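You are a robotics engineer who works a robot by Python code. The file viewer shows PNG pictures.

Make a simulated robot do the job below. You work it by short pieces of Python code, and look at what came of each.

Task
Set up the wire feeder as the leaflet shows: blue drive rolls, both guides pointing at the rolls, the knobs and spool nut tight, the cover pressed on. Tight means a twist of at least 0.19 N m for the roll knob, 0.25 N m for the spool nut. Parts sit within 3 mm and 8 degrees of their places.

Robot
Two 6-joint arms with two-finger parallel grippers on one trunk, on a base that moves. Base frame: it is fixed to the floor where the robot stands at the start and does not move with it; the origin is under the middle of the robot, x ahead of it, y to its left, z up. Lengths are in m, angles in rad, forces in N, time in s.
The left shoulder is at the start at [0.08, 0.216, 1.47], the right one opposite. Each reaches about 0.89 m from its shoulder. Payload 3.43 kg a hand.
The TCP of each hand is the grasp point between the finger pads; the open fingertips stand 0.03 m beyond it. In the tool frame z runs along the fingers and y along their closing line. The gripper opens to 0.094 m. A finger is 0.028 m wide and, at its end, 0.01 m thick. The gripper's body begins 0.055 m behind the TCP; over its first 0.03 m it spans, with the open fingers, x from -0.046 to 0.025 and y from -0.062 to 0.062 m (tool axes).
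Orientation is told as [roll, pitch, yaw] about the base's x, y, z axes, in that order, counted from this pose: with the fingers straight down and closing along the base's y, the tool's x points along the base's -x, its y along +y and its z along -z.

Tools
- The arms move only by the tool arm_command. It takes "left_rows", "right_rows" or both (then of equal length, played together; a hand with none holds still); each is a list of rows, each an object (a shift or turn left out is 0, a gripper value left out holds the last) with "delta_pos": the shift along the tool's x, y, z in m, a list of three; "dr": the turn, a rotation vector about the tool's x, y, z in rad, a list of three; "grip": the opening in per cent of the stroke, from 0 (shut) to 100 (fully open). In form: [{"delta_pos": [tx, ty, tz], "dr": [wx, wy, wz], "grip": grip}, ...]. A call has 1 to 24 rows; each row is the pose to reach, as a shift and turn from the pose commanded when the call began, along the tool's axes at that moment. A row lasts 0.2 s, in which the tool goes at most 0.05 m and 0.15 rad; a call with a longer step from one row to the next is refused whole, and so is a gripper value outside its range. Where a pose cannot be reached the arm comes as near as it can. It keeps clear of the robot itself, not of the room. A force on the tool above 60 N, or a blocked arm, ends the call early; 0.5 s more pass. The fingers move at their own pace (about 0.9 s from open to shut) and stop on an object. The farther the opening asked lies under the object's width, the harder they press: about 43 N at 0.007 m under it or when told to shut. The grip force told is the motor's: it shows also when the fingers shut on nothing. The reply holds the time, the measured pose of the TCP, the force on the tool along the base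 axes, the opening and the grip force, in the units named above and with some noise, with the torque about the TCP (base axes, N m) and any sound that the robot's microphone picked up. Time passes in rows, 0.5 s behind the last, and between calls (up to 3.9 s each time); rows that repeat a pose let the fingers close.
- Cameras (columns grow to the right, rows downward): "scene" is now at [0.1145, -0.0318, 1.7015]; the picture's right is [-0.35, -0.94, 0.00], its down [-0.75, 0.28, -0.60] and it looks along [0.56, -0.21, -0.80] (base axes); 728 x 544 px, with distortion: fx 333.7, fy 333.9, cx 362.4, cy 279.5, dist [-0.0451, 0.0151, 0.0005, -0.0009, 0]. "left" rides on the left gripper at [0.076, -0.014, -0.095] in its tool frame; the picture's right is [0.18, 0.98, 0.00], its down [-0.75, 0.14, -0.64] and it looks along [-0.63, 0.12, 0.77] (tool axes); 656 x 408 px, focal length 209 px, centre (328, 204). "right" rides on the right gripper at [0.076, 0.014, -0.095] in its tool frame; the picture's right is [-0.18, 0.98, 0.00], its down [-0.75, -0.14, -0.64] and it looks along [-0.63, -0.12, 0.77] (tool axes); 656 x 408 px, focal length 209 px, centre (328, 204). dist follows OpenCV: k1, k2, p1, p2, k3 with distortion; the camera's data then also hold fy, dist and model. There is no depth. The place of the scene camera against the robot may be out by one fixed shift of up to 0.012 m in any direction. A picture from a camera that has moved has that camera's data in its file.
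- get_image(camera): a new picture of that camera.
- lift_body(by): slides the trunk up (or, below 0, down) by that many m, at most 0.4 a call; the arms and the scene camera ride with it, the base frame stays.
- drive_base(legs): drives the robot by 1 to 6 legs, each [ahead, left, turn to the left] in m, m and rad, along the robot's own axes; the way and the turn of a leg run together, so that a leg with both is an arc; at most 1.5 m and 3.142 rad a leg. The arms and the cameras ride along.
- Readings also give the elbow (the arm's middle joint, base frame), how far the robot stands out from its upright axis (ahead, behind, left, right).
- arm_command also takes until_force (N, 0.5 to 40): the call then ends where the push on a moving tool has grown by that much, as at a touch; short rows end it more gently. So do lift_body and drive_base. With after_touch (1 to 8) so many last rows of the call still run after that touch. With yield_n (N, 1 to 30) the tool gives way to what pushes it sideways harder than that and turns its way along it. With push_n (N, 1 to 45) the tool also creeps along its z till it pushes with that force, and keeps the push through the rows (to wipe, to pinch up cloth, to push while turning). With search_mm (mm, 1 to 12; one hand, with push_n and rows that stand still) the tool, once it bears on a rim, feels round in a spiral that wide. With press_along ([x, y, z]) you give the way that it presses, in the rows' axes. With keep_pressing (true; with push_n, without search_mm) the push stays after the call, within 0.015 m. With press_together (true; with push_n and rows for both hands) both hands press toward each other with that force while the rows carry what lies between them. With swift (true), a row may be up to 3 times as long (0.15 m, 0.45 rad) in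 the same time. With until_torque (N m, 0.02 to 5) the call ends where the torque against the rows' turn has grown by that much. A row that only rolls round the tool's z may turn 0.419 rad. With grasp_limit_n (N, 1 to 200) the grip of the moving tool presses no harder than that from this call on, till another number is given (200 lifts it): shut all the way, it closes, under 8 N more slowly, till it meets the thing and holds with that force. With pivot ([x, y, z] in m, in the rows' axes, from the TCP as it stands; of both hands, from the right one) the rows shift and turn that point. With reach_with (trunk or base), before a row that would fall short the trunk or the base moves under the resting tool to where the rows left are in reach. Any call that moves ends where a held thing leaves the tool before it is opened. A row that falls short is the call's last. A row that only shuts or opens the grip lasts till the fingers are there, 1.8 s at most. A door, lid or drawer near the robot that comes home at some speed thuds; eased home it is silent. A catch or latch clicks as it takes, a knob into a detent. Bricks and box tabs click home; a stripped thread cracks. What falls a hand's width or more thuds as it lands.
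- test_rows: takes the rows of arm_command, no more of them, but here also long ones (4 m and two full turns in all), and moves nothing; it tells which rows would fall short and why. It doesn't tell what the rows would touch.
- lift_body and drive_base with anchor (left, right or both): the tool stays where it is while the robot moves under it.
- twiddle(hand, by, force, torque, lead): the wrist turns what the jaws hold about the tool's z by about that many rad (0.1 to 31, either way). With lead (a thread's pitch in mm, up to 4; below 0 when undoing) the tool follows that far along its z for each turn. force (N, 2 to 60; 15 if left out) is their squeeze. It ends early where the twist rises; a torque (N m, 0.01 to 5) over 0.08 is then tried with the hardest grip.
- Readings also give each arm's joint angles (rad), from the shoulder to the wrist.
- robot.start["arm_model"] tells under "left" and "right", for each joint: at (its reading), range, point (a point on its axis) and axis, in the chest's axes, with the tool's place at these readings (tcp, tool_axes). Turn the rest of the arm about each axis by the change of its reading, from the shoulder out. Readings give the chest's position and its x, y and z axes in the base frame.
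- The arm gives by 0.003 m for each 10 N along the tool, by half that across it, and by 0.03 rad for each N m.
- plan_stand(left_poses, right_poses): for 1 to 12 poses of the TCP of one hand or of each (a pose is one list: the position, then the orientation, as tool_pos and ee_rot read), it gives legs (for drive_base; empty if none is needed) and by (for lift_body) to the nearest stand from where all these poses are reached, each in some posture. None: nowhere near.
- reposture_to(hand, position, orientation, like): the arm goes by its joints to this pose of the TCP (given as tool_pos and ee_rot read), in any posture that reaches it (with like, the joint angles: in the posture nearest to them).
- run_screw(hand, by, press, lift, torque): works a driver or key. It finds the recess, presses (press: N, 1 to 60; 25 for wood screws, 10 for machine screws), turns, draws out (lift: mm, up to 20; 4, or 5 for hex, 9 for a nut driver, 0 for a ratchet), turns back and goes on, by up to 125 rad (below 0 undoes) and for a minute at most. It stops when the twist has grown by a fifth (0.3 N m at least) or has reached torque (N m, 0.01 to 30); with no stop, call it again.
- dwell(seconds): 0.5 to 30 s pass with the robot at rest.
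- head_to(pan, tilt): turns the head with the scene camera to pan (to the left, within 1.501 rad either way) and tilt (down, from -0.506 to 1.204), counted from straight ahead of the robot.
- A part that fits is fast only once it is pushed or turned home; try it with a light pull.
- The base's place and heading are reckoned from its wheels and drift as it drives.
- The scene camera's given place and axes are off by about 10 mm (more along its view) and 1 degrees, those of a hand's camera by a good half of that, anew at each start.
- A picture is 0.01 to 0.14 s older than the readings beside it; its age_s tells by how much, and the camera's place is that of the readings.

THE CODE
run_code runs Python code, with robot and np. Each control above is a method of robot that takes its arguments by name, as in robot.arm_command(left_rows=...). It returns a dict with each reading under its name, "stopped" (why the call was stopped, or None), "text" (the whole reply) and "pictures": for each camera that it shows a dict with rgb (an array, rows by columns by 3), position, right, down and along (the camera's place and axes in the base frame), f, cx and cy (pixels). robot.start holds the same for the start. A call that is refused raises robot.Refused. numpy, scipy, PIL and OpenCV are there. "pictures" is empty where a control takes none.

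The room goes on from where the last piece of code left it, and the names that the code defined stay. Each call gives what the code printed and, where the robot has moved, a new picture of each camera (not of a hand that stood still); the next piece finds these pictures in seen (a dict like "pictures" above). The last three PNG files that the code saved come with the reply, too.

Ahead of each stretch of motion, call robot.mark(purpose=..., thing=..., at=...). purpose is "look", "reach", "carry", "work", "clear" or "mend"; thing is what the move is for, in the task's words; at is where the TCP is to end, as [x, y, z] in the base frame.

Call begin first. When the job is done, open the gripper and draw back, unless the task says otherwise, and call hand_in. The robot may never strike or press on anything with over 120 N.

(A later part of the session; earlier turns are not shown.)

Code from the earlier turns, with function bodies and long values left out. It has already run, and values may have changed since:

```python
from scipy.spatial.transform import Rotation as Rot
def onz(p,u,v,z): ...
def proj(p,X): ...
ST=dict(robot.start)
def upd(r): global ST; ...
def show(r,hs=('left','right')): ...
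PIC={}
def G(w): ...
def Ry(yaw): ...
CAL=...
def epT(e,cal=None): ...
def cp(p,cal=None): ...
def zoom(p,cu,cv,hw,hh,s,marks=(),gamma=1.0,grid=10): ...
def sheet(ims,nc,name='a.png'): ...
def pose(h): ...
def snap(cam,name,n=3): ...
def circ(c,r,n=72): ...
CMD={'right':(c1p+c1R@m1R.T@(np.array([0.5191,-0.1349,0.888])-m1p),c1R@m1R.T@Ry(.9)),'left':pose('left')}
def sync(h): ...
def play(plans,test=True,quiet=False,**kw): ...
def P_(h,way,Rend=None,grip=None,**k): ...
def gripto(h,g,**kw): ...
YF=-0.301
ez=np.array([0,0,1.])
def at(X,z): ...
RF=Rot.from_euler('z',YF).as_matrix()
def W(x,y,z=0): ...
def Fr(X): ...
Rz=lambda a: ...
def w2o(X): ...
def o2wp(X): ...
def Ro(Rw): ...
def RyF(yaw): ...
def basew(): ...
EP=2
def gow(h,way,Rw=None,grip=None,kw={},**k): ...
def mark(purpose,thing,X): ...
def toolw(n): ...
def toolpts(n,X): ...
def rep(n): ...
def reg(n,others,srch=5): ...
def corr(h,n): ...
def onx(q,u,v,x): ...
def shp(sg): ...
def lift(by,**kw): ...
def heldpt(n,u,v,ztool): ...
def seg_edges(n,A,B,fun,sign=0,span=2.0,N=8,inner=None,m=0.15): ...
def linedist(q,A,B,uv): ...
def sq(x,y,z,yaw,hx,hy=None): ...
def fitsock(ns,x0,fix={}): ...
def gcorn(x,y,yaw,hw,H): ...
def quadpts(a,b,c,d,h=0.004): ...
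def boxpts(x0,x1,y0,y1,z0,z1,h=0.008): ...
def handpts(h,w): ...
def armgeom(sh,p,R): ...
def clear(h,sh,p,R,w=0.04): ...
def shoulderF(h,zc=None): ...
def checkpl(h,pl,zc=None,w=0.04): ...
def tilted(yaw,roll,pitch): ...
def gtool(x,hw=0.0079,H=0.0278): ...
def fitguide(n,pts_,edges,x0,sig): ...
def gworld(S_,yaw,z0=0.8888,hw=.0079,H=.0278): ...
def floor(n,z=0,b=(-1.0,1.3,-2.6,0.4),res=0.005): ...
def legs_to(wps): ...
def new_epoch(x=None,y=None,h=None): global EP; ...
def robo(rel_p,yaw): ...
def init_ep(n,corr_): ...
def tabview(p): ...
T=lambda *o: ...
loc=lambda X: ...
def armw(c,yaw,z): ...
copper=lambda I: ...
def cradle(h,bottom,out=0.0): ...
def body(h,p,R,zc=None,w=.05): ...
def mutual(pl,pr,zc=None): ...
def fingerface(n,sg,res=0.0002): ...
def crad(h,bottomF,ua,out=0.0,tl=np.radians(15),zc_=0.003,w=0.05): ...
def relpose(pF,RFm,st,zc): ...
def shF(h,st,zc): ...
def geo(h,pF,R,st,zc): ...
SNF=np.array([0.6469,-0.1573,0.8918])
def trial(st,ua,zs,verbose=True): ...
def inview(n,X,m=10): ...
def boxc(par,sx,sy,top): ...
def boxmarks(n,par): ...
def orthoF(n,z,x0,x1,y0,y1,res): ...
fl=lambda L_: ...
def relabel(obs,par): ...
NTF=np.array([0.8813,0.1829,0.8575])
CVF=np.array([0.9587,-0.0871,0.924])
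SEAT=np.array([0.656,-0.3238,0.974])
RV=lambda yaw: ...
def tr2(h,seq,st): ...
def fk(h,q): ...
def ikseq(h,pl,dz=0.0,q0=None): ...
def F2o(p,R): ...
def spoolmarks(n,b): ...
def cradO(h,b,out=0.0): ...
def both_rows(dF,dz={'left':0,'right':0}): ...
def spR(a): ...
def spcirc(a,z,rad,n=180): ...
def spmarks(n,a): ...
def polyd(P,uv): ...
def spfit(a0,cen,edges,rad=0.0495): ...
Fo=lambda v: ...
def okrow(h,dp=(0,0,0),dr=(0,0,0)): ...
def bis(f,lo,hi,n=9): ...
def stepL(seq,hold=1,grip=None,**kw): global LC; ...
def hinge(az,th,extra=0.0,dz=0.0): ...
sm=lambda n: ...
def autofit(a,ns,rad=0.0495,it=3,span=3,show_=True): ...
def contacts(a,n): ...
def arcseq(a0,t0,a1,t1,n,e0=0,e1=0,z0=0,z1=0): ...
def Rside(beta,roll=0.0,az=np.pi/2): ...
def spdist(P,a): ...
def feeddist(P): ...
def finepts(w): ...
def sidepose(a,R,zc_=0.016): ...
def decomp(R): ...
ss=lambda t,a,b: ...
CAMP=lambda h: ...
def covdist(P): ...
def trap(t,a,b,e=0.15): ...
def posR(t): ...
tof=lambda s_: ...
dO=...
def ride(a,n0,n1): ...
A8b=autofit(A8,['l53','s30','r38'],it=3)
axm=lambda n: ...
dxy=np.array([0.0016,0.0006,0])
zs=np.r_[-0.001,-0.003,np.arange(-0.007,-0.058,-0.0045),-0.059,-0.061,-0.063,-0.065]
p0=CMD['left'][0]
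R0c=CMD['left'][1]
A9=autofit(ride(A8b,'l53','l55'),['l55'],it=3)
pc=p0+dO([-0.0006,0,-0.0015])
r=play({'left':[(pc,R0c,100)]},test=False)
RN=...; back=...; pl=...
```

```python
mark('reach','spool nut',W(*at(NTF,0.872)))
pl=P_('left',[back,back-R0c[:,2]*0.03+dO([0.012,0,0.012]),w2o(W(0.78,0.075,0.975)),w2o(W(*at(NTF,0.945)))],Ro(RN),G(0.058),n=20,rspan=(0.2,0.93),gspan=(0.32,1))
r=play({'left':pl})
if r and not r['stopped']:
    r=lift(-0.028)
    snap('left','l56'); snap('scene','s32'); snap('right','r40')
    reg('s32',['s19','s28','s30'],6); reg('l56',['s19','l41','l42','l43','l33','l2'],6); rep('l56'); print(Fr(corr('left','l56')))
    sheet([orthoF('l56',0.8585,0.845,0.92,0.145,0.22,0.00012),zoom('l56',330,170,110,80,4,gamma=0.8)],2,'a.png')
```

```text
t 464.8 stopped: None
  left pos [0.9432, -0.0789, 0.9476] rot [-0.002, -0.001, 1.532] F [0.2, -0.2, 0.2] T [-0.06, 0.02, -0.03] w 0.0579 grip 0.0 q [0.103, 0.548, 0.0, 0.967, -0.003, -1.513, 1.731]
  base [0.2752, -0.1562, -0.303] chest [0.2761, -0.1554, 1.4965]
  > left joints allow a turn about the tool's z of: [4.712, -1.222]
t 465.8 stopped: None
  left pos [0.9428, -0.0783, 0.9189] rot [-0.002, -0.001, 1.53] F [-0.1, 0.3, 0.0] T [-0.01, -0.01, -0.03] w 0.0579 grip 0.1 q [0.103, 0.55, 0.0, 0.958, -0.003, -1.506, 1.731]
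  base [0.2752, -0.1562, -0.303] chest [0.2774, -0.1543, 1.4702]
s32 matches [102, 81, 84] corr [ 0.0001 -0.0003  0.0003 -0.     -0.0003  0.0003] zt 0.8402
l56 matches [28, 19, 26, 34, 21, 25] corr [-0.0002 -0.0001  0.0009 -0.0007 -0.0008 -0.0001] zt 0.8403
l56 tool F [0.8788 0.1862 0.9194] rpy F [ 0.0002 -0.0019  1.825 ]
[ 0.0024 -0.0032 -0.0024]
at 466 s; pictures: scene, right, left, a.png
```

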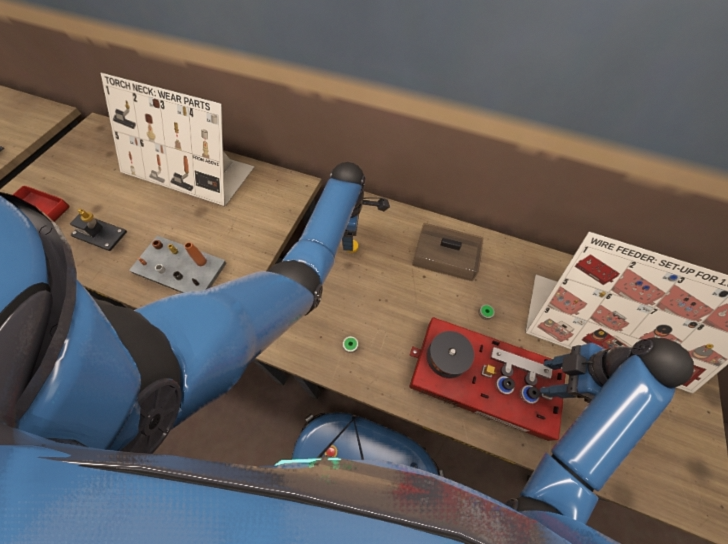

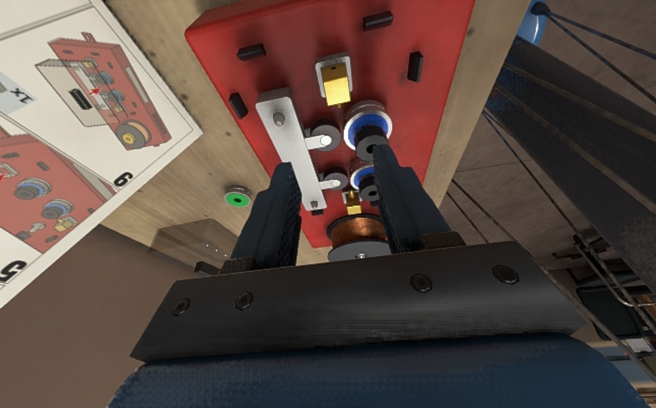

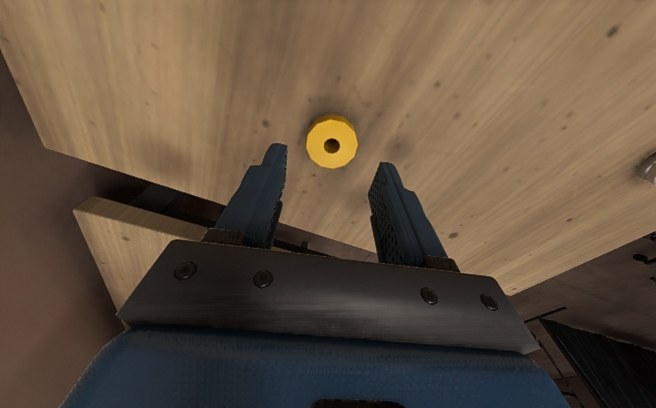

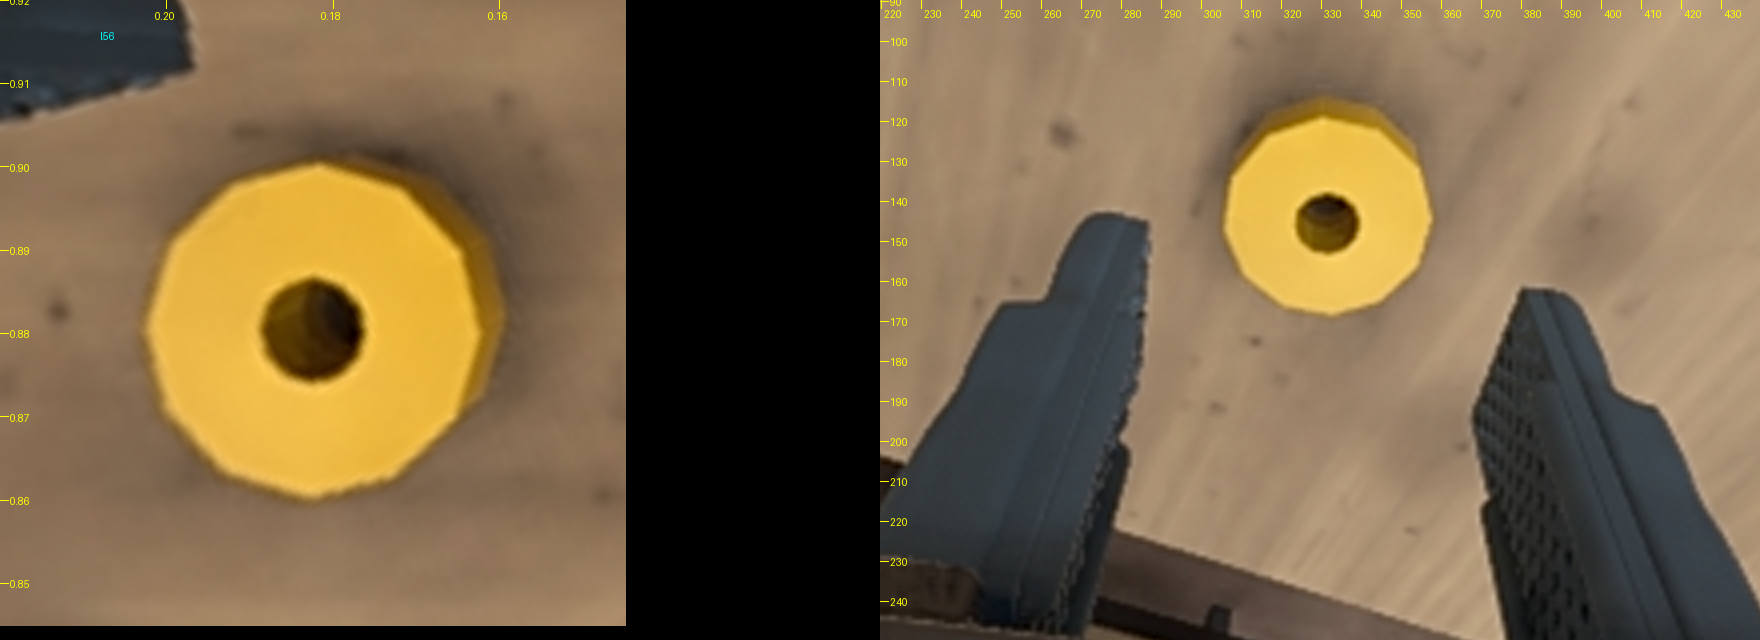

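```python
yellow=lambda im:im[...,0].astype(float)+im[...,1]-2*im[...,2]
NT2,e=T(('l56',331.6,145.5),('l41',526,73),('l43',587,48),('l33',417.6,203.6),('l2',268.5,139.5)); print(Fr(NT2),e)
NC=onz(cp('l56'),331.6,145.5,NT2[2]); print(Fr(NC))
sync('left'); off=corr('left','l56'); print(Fr(off))
Rcmd=RyF(np.radians(104))
tg=at(NC,CAL['zt']+0.0327)+off
pl=P_('left',[w2o(at(tg,0.905)),w2o(tg)],Ro(Rcmd),None,n=8,rspan=(0,0.5))
r=play({'left':pl},until_force=6)
snap('left','l57'); print('nut in tool',heldpt('l57',*proj(cp('l57'),NC)[0],0.0145))
sheet([zoom('l57',330,180,80,60,7,gamma=0.8,marks=[proj(cp('l57'),toolpts('l57',[0,0,PIC['l57']['tp'][2]-NC[2]]))])],1,'a.png')
```

```text
[0.8805 0.1824 0.8591] [array([-0.3,  0.2]), array([-1.2,  0.3]), array([-0. ,  0.6]), array([-0. ,  0.1]), array([0.2, 0. ])]
[0.8804 0.1821 0.8591]
[-0.     -0.0006  0.0007]
t 468.3 stopped: None
  left pos [0.9439, -0.0836, 0.8726] rot [-0.002, -0.003, 1.524] F [0.0, -0.5, 0.1] T [0.0, 0.0, 0.0] w 0.0579 grip 0.0 q [0.094, 0.62, 0.0, 0.686, -0.003, -1.302, 1.733]
  base [0.2752, -0.1562, -0.303] chest [0.2779, -0.1545, 1.4702]
  > left joints allow a turn about the tool's z of: [4.712, -1.222]
nut in tool [-0.0004  0.0014  0.0145]
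at 468 s; pictures: scene, left, a.png
```

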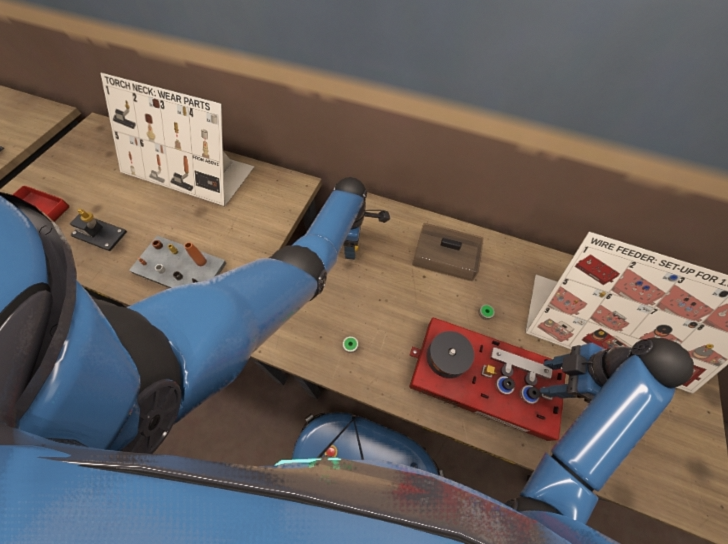

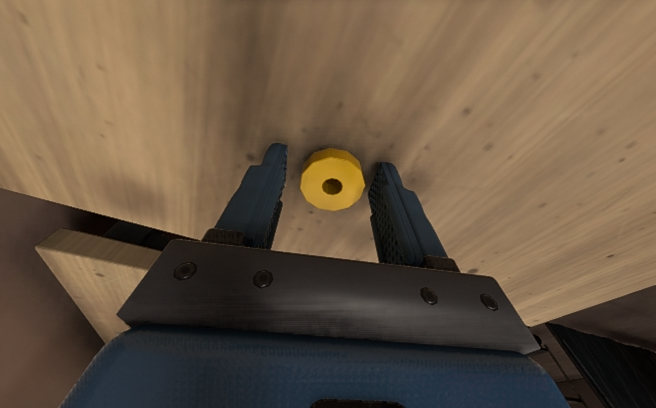

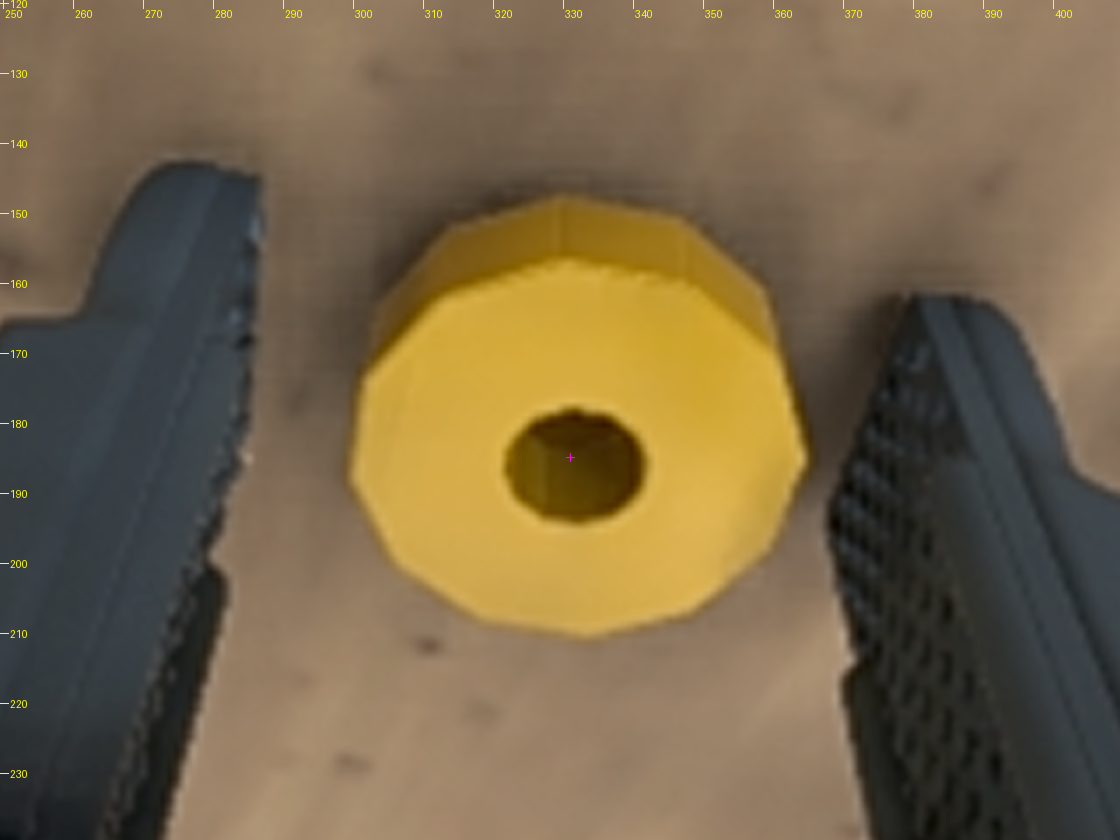

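```python
r=gripto('left',0)
snap('left','l58')
if 0.034<r['left_width']<0.042 and r['left_finger_force']>30:
    mark('carry','spool nut',W(*at(SNF,0.978)))
    p0=o2wp(CMD['left'][0])
    r=gow('left',[at(p0,0.915),W(0.80,0.06,0.985),W(0.69,-0.095,0.997),W(*at(SNF,0.991))],RyF(np.radians(104)),None,n=15)
    snap('left','l59'); snap('right','r41'); snap('scene','s33')
    sheet([zoom('l58',330,180,60,50,8,gamma=0.8),zoom('l59',330,180,60,50,8,gamma=0.8)],2,'a.png')
```

```text
t 469.7 stopped: None
  left pos [0.9442, -0.0833, 0.8731] rot [-0.004, -0.003, 1.524] F [-0.8, 0.8, 1.3] T [0.02, 0.03, -0.01] w 0.0376 grip 42.9 q [0.094, 0.621, 0.0, 0.684, -0.003, -1.302, 1.731]
  base [0.2752, -0.1562, -0.303] chest [0.2775, -0.1544, 1.4702]
  > left joints allow a turn about the tool's z of: [4.712, -1.222]
t 473.1 stopped: None
  left pos [0.6196, -0.3392, 0.9899] rot [-0.008, -0.003, 1.522] F [0.6, 1.2, -0.8] T [-0.01, 0.01, -0.01] w 0.0376 grip 43.0 q [-0.766, 0.195, 0.0, 1.719, -0.007, -1.911, 2.59]
  base [0.2752, -0.1562, -0.303] chest [0.2775, -0.1545, 1.4702]
  > left joints allow a turn about the tool's z of: [5.585, -0.349]
at 473 s; pictures: scene, left, a.png
```

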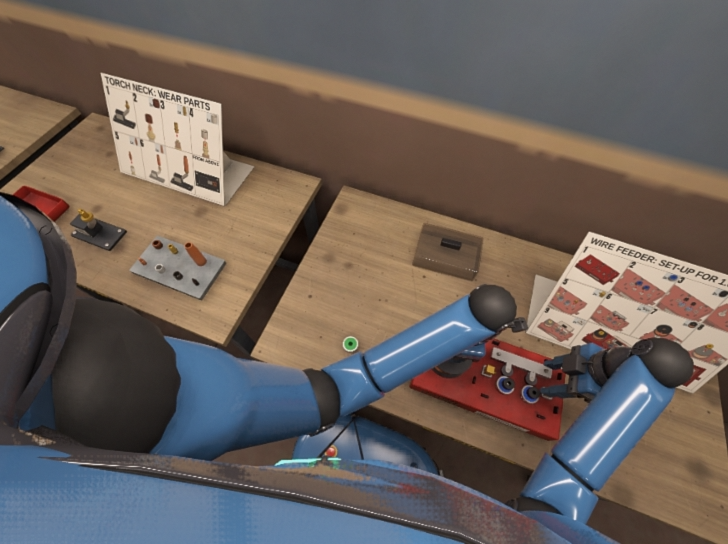

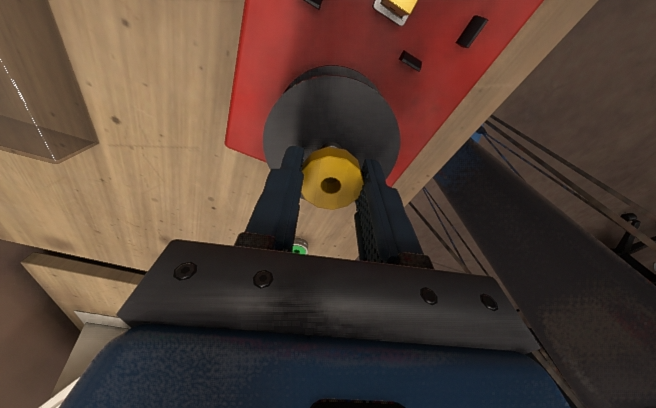

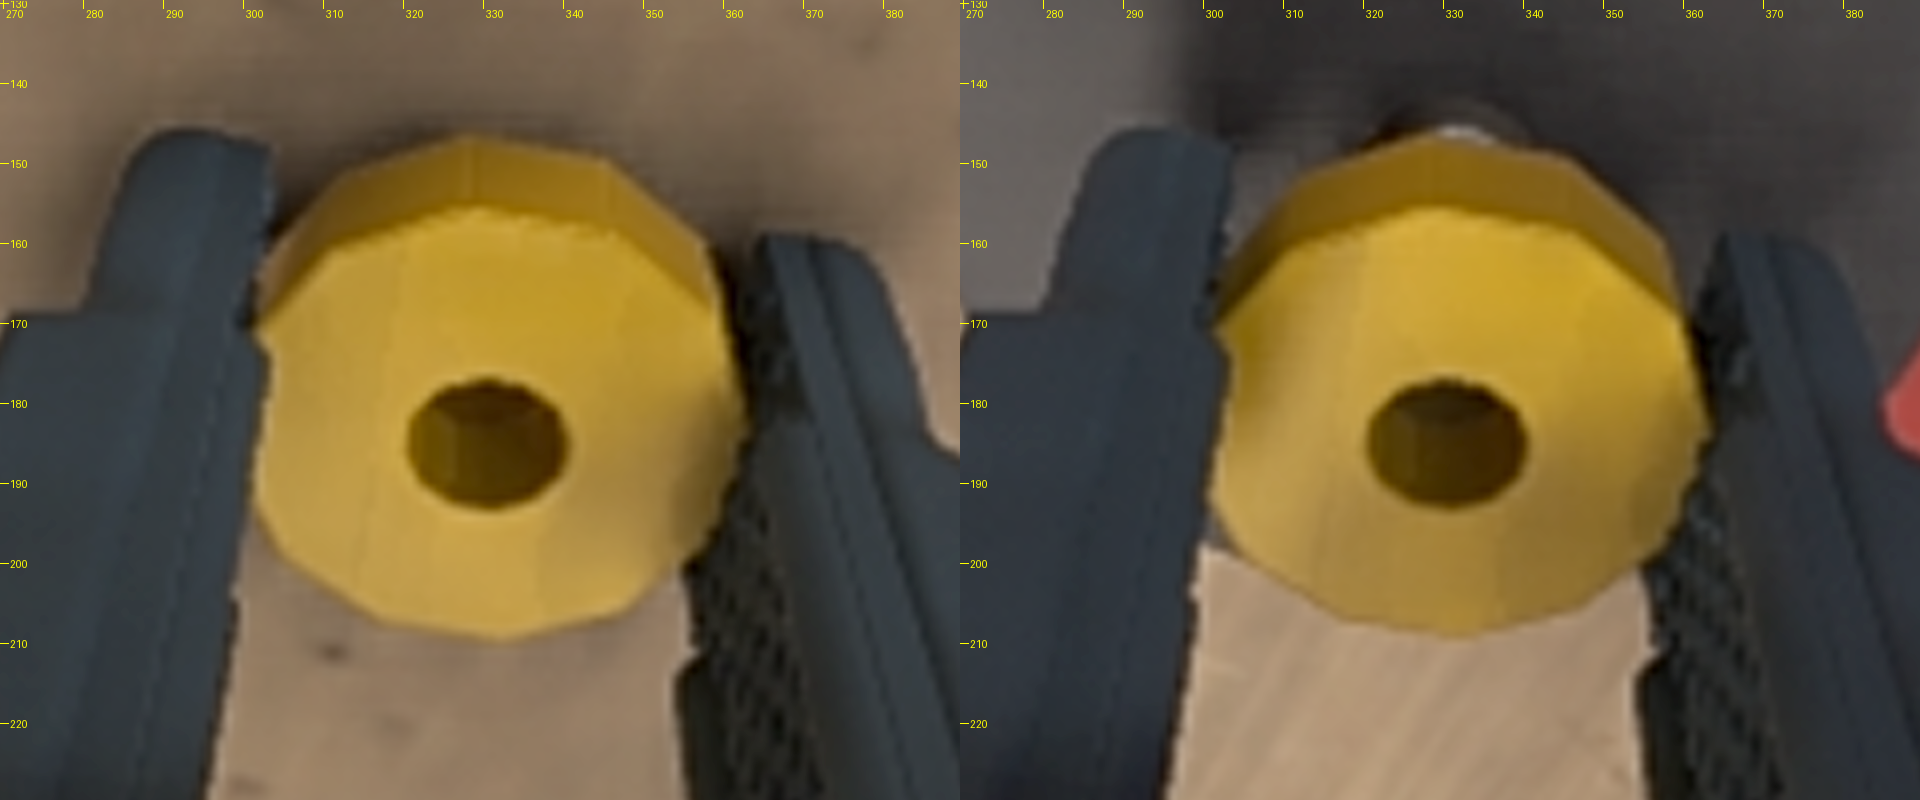

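```python
reg('l59',['s19','s32','l40','l44','l46','r30'],6); rep('l59')
STUD,e=T(('l55',343.8,137.2),('r34',341.3,193.3),('l51',411.3,127.8),('s26',449.7,354.2)); print('stud',Fr(STUD),e)
nt=heldpt('l59',330.6,185.0,0.0142); nb=nt+[0,0,0.0185]; print('nut top in tool',nt,'bottom F',Fr(toolpts('l59',nb)))
A10=autofit(np.r_[0.6469,-0.1573,0.893,0,0],['l59'],it=3); A11=autofit(A10,['l59','s32','r40'],it=2); print(Fr(corr('left','l59')))
sheet([zoom('l59',332,130,85,80,6,gamma=0.65,marks=spmarks('l59',A10)+[proj(cp('l59'),circ(at(STUD,0.938),0.006))])],1,'a.png')
```

```text
l59 matches [93, 33, 18, 21, 21, 10] corr [-0.0002 -0.0005  0.0004  0.0017 -0.0002  0.    ] zt 0.8403
l59 tool F [ 0.6451 -0.1563  0.99  ] rpy F [-0.0046  0.0001  1.8171]
stud [ 0.646  -0.1577  0.947 ] [array([0.1, 0. ]), array([ 0.5, -0.1]), array([-0.5, -0. ]), array([ 0. , -0.1])]
nut top in tool [ 0.0001 -0.0003  0.0142] bottom F [[ 0.6455 -0.1563  0.9573]]
spool [ 0.6465 -0.158   0.8941  0.0144  0.007 ] tilt 0.9 az 116 n 28 med 0.17
spool [ 0.6464 -0.1582  0.8937  0.0052  0.0087] tilt 0.6 az 149 n 123 med 0.25
[ 0.0018 -0.001   0.001 ]
at 473 s; pictures: a.png
```

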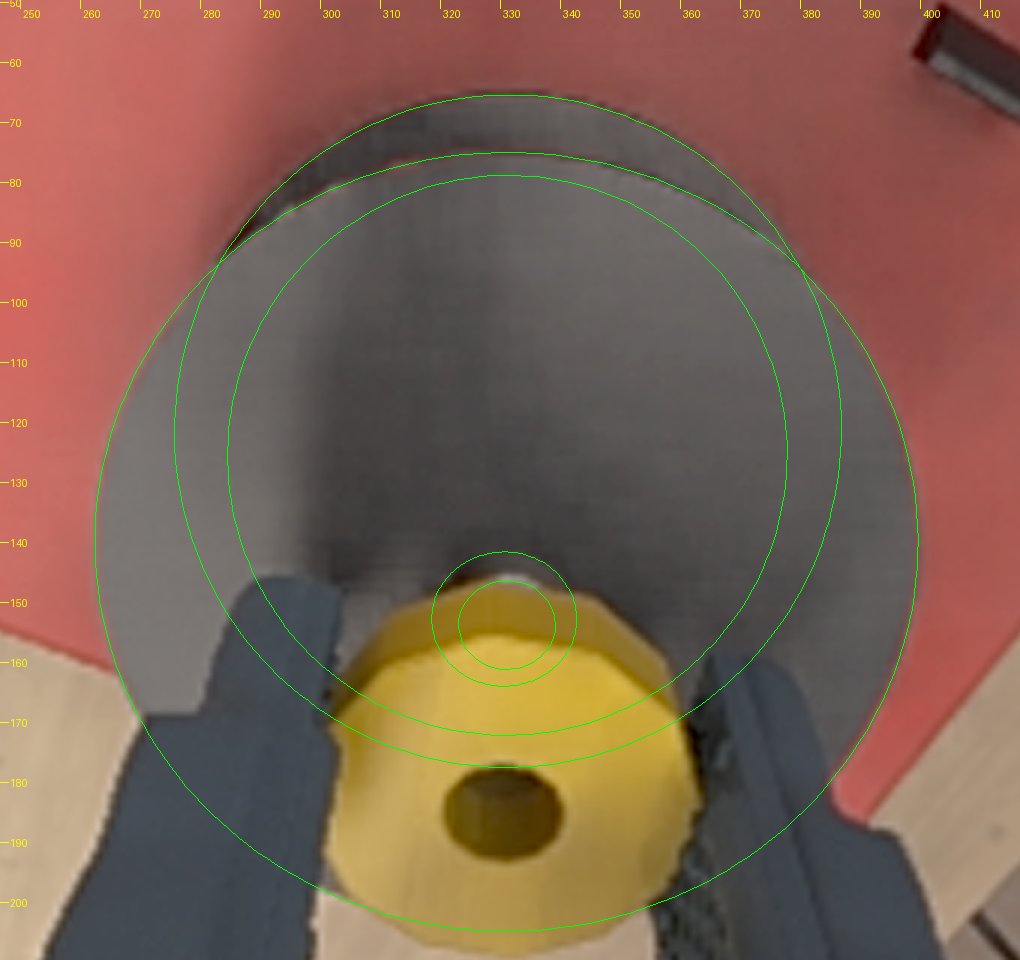

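```python
p0=CMD['left'][0]; Rt=RF.T@toolw('l59')[1]; cor=Rot.from_rotvec(np.cross(Rt[:,2],-ez)).as_matrix(); print(np.cross(Rt[:,2],-ez))
R1c=Ro(RF@cor@RF.T@epT(EP)[0]@CMD['left'][1])
nb2=Fr(toolw('l59')[0])+cor@Rt@nb; dxy=at(np.array([0.6462,-0.158,0])-nb2,0); print(dxy)
pl=[(p0+dO(dxy*min(1,0.6*(i+1))+[0,0,z]),R1c,None) for i,z in enumerate((-0.002,-0.005,-0.008,-0.0105,-0.0125,-0.0145,-0.0165,-0.0185))]
r=play({'left':pl},until_force=4)
print(Fo(r['left_contact_force']),'nut bottom z',r['left_tool_pos'][2]-0.9899+0.9573, Fr(o2wp(r['left_tool_pos'])))
```

```text
[-0.001   0.0045  0.    ]
[ 0.0008 -0.0016  0.    ]
(resynced left)
t 474.7 stopped: stopped in row 5 (left hand): the force on the tool changed by as much as was asked; the commanded pose now lies on the row's line, as far along as the tool got
  left pos [0.6189, -0.3418, 0.9779] rot [-0.004, -0.005, 1.522] F [-3.9, -2.6, 0.3] T [0.04, 0.06, -0.03] w 0.0376 grip 43.0 q [-0.768, 0.194, 0.0, 1.684, -0.005, -1.878, 2.59]
  base [0.2751, -0.1563, -0.303] chest [0.2763, -0.1565, 1.4704]
  > left joints allow a turn about the tool's z of: [5.585, -0.349]
[-2.9849 -3.6139  0.3   ] nut bottom z 0.9453 [ 0.6446 -0.1589  0.9779]
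at 475 s; pictures: scene, left
```

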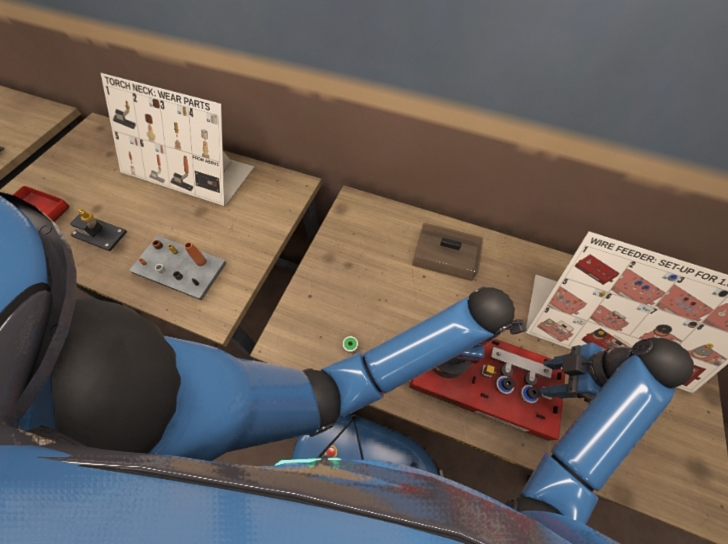

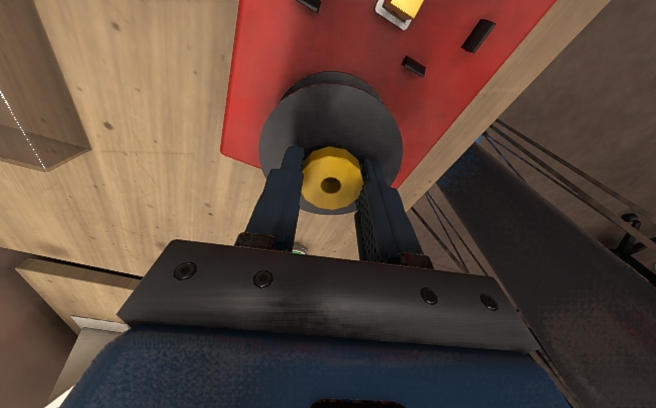

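```python
mark('work','spool nut',W(*at(SNF,0.971)))
z_a=r['left_tool_pos'][2]; dsh=[float(v) for v in CMD['left'][1].T@dO([-0.0006,-0.0008,0])]
ang=np.r_[0.1,np.linspace(0.35,5.15,13),5.38,5.45]
r=upd(robot.arm_command(left_rows=[{'delta_pos':dsh,'dr':[0,0,float(a)]} for a in ang],push_n=4,until_torque=0.12)); show(r,('left',)); sync('left')
print(Fo(r['left_contact_force']),'sank',z_a-r['left_tool_pos'][2],Fr(o2wp(r['left_tool_pos'])))
snap('left','l60')
```

```text
t 478.9 stopped: None
  left pos [0.6202, -0.3413, 0.9765] rot [-0.003, -0.002, 2.347] F [-0.2, -0.8, 2.5] T [0.08, 0.0, 0.03] w 0.0376 grip 42.6 q [-0.766, 0.197, 0.0, 1.676, -0.002, -1.874, -2.868]
  base [0.2752, -0.1562, -0.303] chest [0.2769, -0.1552, 1.4707]
  > left joints allow a turn about the tool's z of: [0.0, -5.76]
[ 0.0391 -0.8237  2.5   ] sank 0.0013999999999999568 [ 0.6457 -0.158   0.9765]
at 479 s; pictures: scene, left
```

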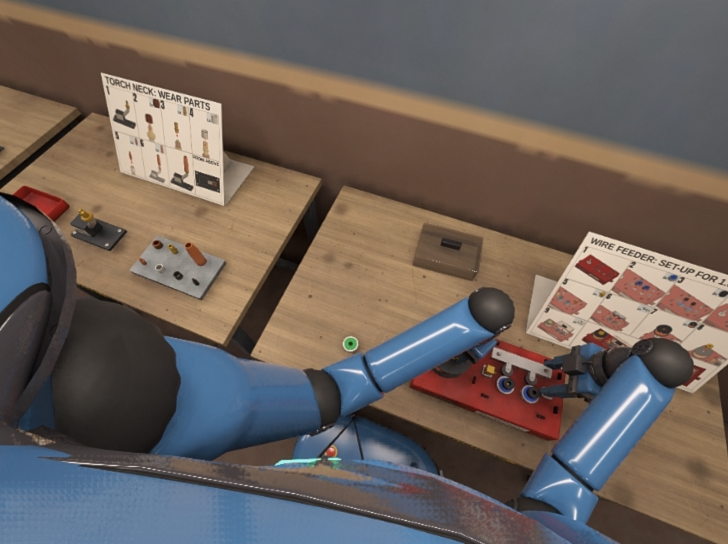

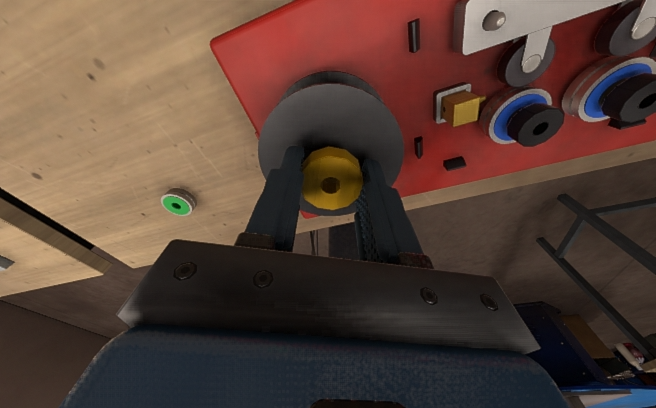

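```python
r=upd(robot.twiddle(hand='left',by=28,force=15,torque=0.33,lead=1.75)); show(r,('left',)); sync('left')
print(Fr(o2wp(r['left_tool_pos'])))
snap('left','l61'); snap('right','r42')
```

```text
t 540.1 stopped: None
  left pos [0.62, -0.3413, 0.9724] rot [0.011, -0.01, 2.699] F [-0.3, 0.7, 0.4] T [0.02, 0.02, 0.0] w 0.0584 grip 0.1 q [-0.759, 0.192, 0.0, 1.672, 0.014, -1.866, -2.519]
  base [0.2752, -0.1562, -0.303] chest [0.2774, -0.1556, 1.4707]
  > fingers rolled: 15.359
  > strokes: 6
[ 0.6455 -0.1581  0.9724]
at 540 s; pictures: scene, left
```

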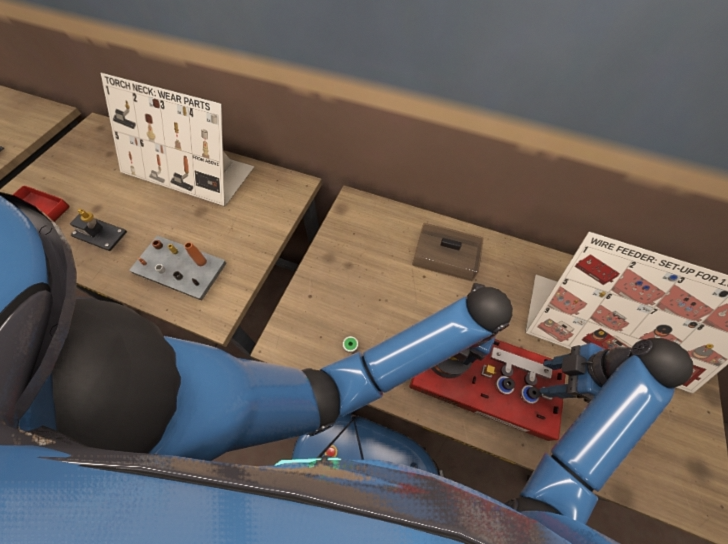

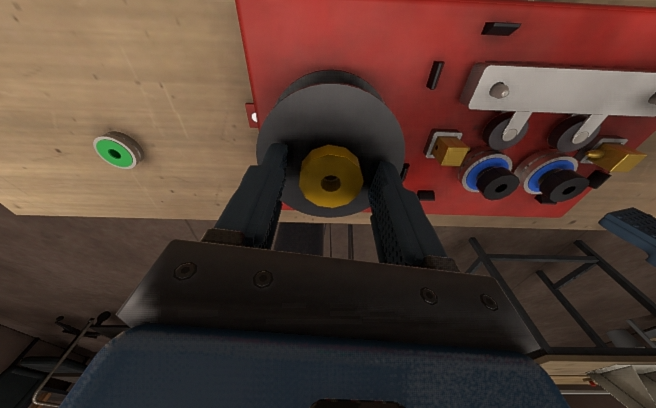

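```python
sheet([zoom('l60',330,180,60,50,8,gamma=0.6),zoom('l61',330,180,60,50,8,gamma=0.6)],2,'a.png')
for n in ('l60','l61'):
    im=PIC[n]['rgb'].astype(float); m=(im[...,0]+im[...,1]-2*im[...,2]>70)&(im[...,0]<1.6*im[...,1]); m[:140]=0; m[215:]=0; m[:,:295]=0; m[:,370:]=0; ys,xs=np.nonzero(m); print(n,xs.mean().round(2),ys.mean().round(2),ys.min(),ys.max())
```

```text
l60 332.18 178.2 147 214
l61 330.24 176.65 145 214
at 540 s; pictures: a.png
```

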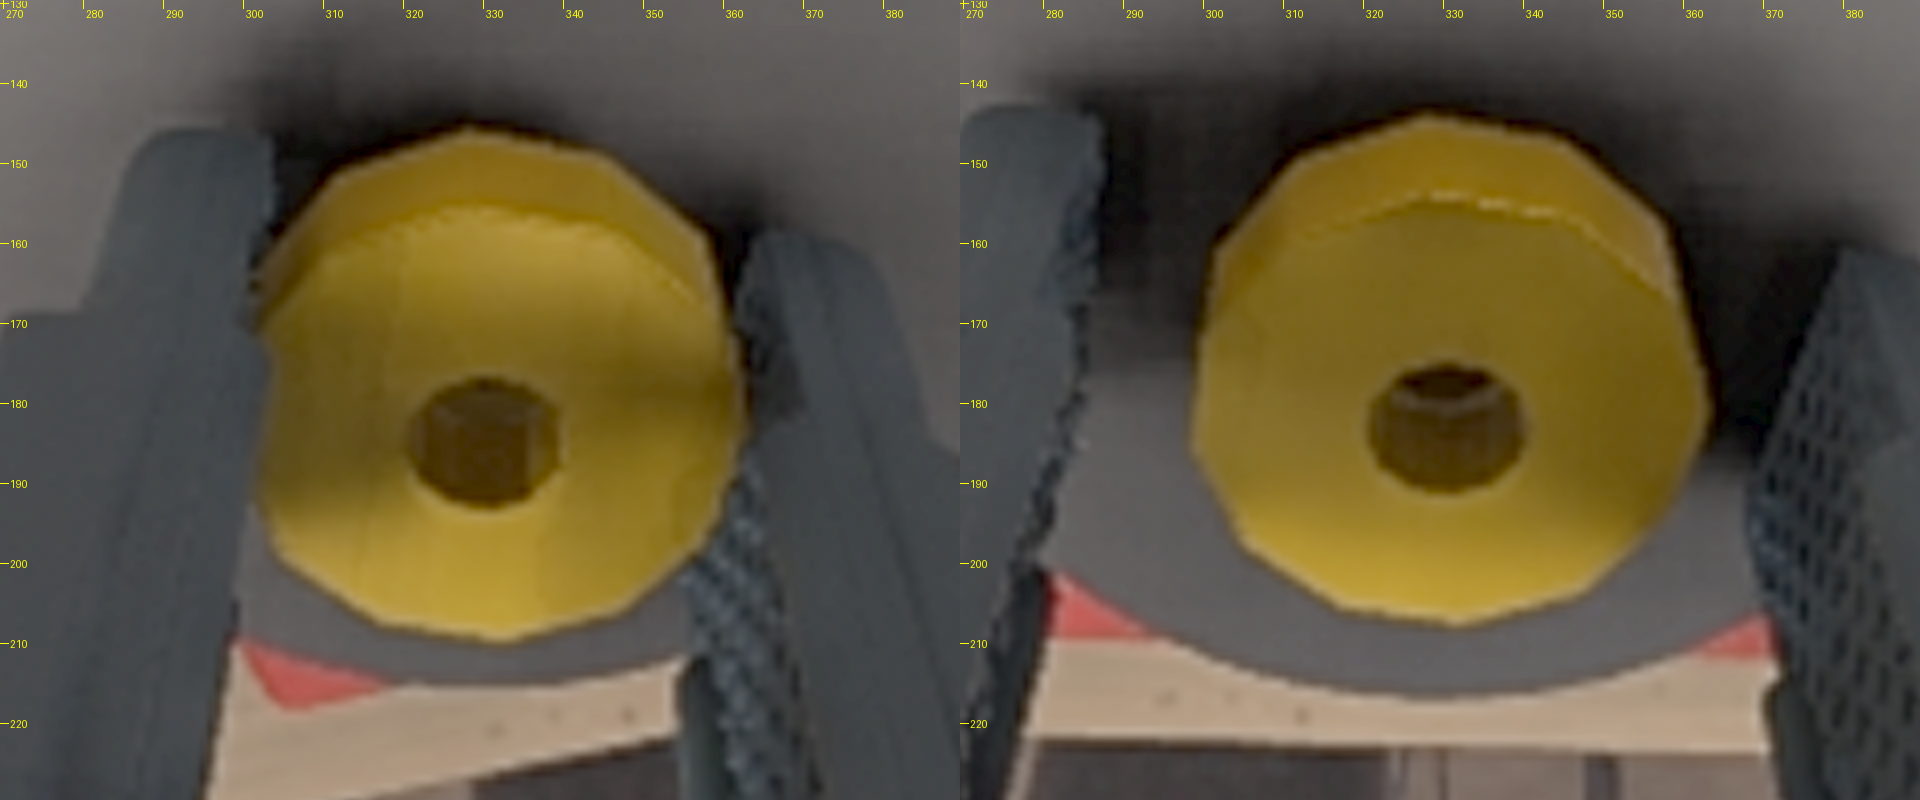

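```python
r=upd(robot.twiddle(hand='left',by=14,force=15,torque=0.33,lead=1.75)); show(r,('left',)); sync('left')
print(Fr(o2wp(r['left_tool_pos'])))
snap('left','l62'); snap('right','r43')
sheet([zoom('l62',330,170,60,50,8,gamma=0.6),zoom('r43',360,240,40,33,12,gamma=0.6)],2,'a.png')
```

```text
t 576.1 stopped: the twist at the wrist rose to the torque asked for
  left pos [0.6213, -0.341, 0.9711] rot [-0.013, 0.005, -0.905] F [-0.2, -0.7, 0.0] T [-0.01, -0.01, 0.0] w 0.058 grip 0.0 q [-0.757, 0.194, 0.0, 1.665, 0.014, -1.861, 0.157]
  base [0.2752, -0.1562, -0.303] chest [0.2774, -0.1555, 1.4707]
  > fingers rolled: 4.538
  > strokes: 4
[ 0.6466 -0.1574  0.9711]
at 576 s; pictures: scene, left, a.png
```

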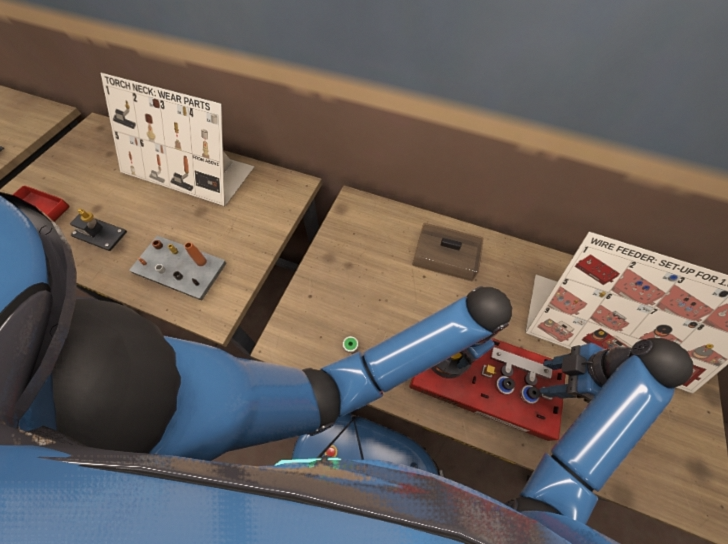

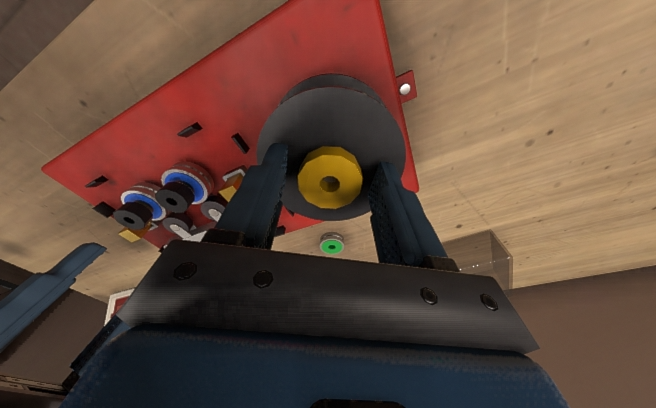

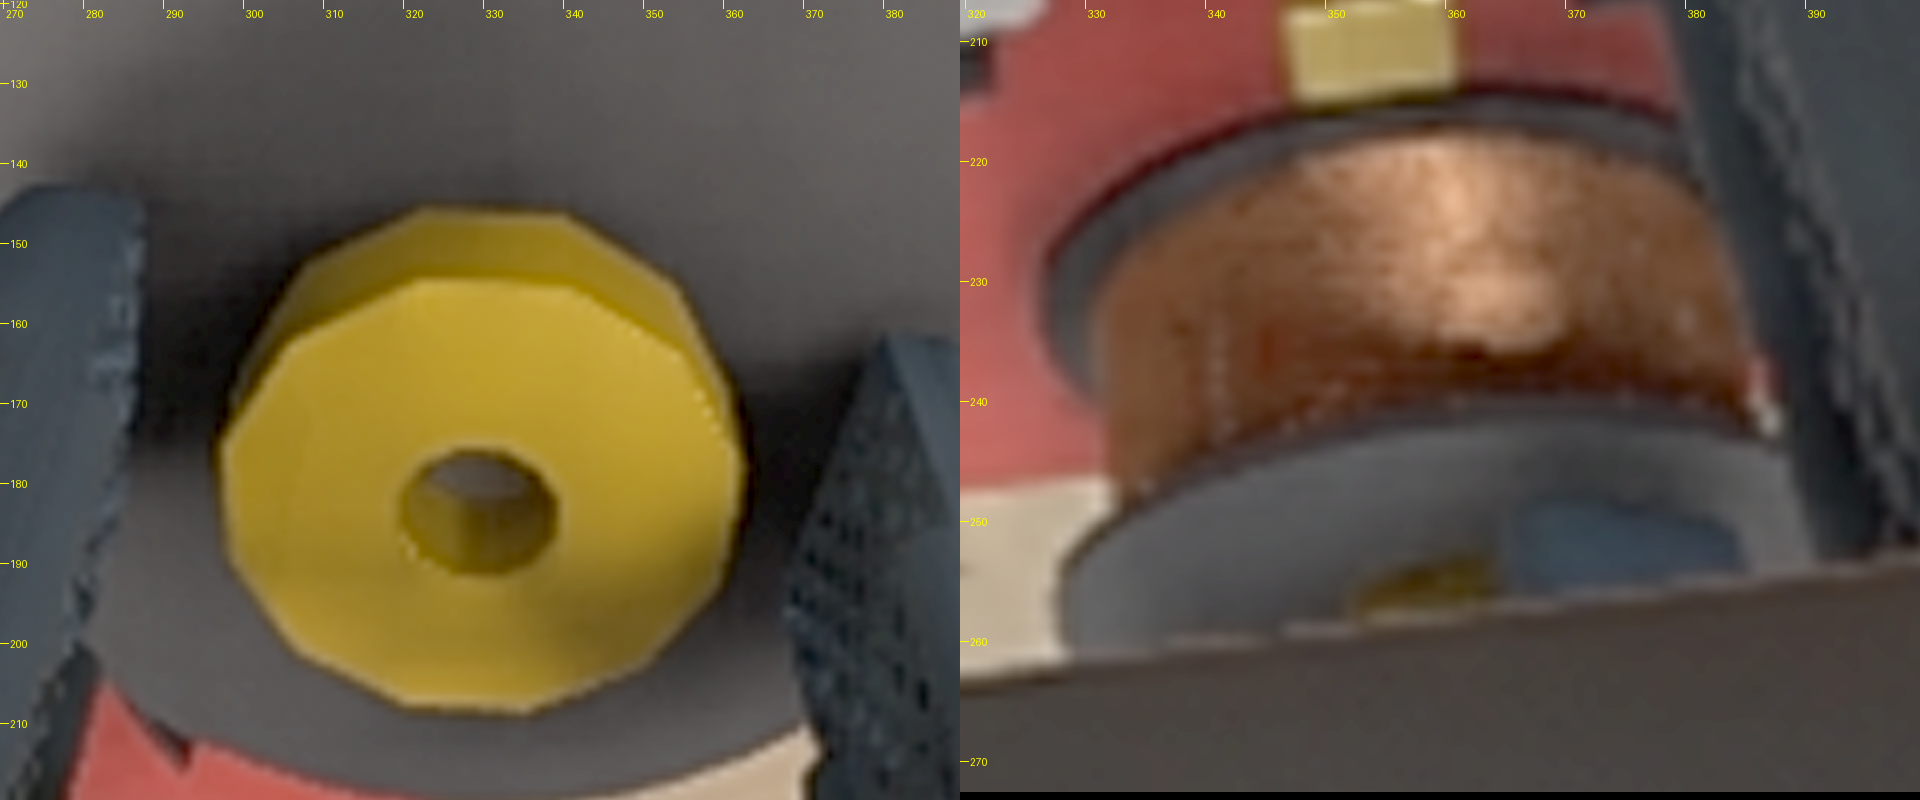

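```python
c,hd=basew(); print(Fr(c),hd-YF,ST['chest position'])
for st in [(0.285,-0.16,-0.33),(0.29,-0.17,-0.36)]:
    zc=1.502
    seq=[(at(SNF,1.002),Ry(-0.61),zc),(at(CVF,0.97),Ry(0.0754-np.pi/2),zc),(CVF,Ry(0.0754-np.pi/2),zc),(np.array([0.83,-0.18,1.022]),Ry(-np.pi/2),zc),(np.array([0.76,-0.29,1.022]),Ry(-np.pi/2),zc),(at(SEAT,1.022),Ry(-np.pi/2),zc),(SEAT,Ry(-np.pi/2),zc)]
    print(st,[(lambda g:(float(g[0]),float(g[1]),g[2][:2].tolist()))(geo('left',p,R,st,z)) for p,R,z in seq])
    print(tr2('left',seq[:4],st))
    pr_=Rz(-(hd-YF))@(Fr(o2wp(pose('right')[0]))-Fr(c)); print('right hand then',np.array([st[0],st[1],0])+Rz(st[2])@pr_)
sheet([zoom('r40',100,90,100,90,6,gamma=0.9,grid=0)],1,'a.png')
```

```text
[ 0.2619 -0.0802  0.    ] -0.010563840162388427 [0.2774, -0.1555, 1.4707]
(0.285, -0.16, -0.33) [(0.406, 1.9, [0.048, 0.228]), (0.63, 1.57, [0.299, 0.245]), (0.655, 1.39, [0.31, 0.247]), (0.524, 1.89, [0.211, 0.199]), (0.528, 1.88, [0.205, 0.16]), (0.493, 1.92, [0.158, 0.156]), (0.522, 1.78, [0.152, 0.16])]
ok
right hand then [ 0.567  -0.5595  0.9843]
(0.29, -0.17, -0.36) [(0.394, 1.89, [0.031, 0.231]), (0.619, 1.6, [0.283, 0.254]), (0.645, 1.43, [0.292, 0.256]), (0.511, 1.9, [0.198, 0.206]), (0.514, 1.9, [0.192, 0.171]), (0.479, 1.94, [0.146, 0.168]), (0.508, 1.79, [0.14, 0.173])]
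ok
right hand then [ 0.5599 -0.5778  0.9843]
at 576 s; pictures: scene, a.png
```

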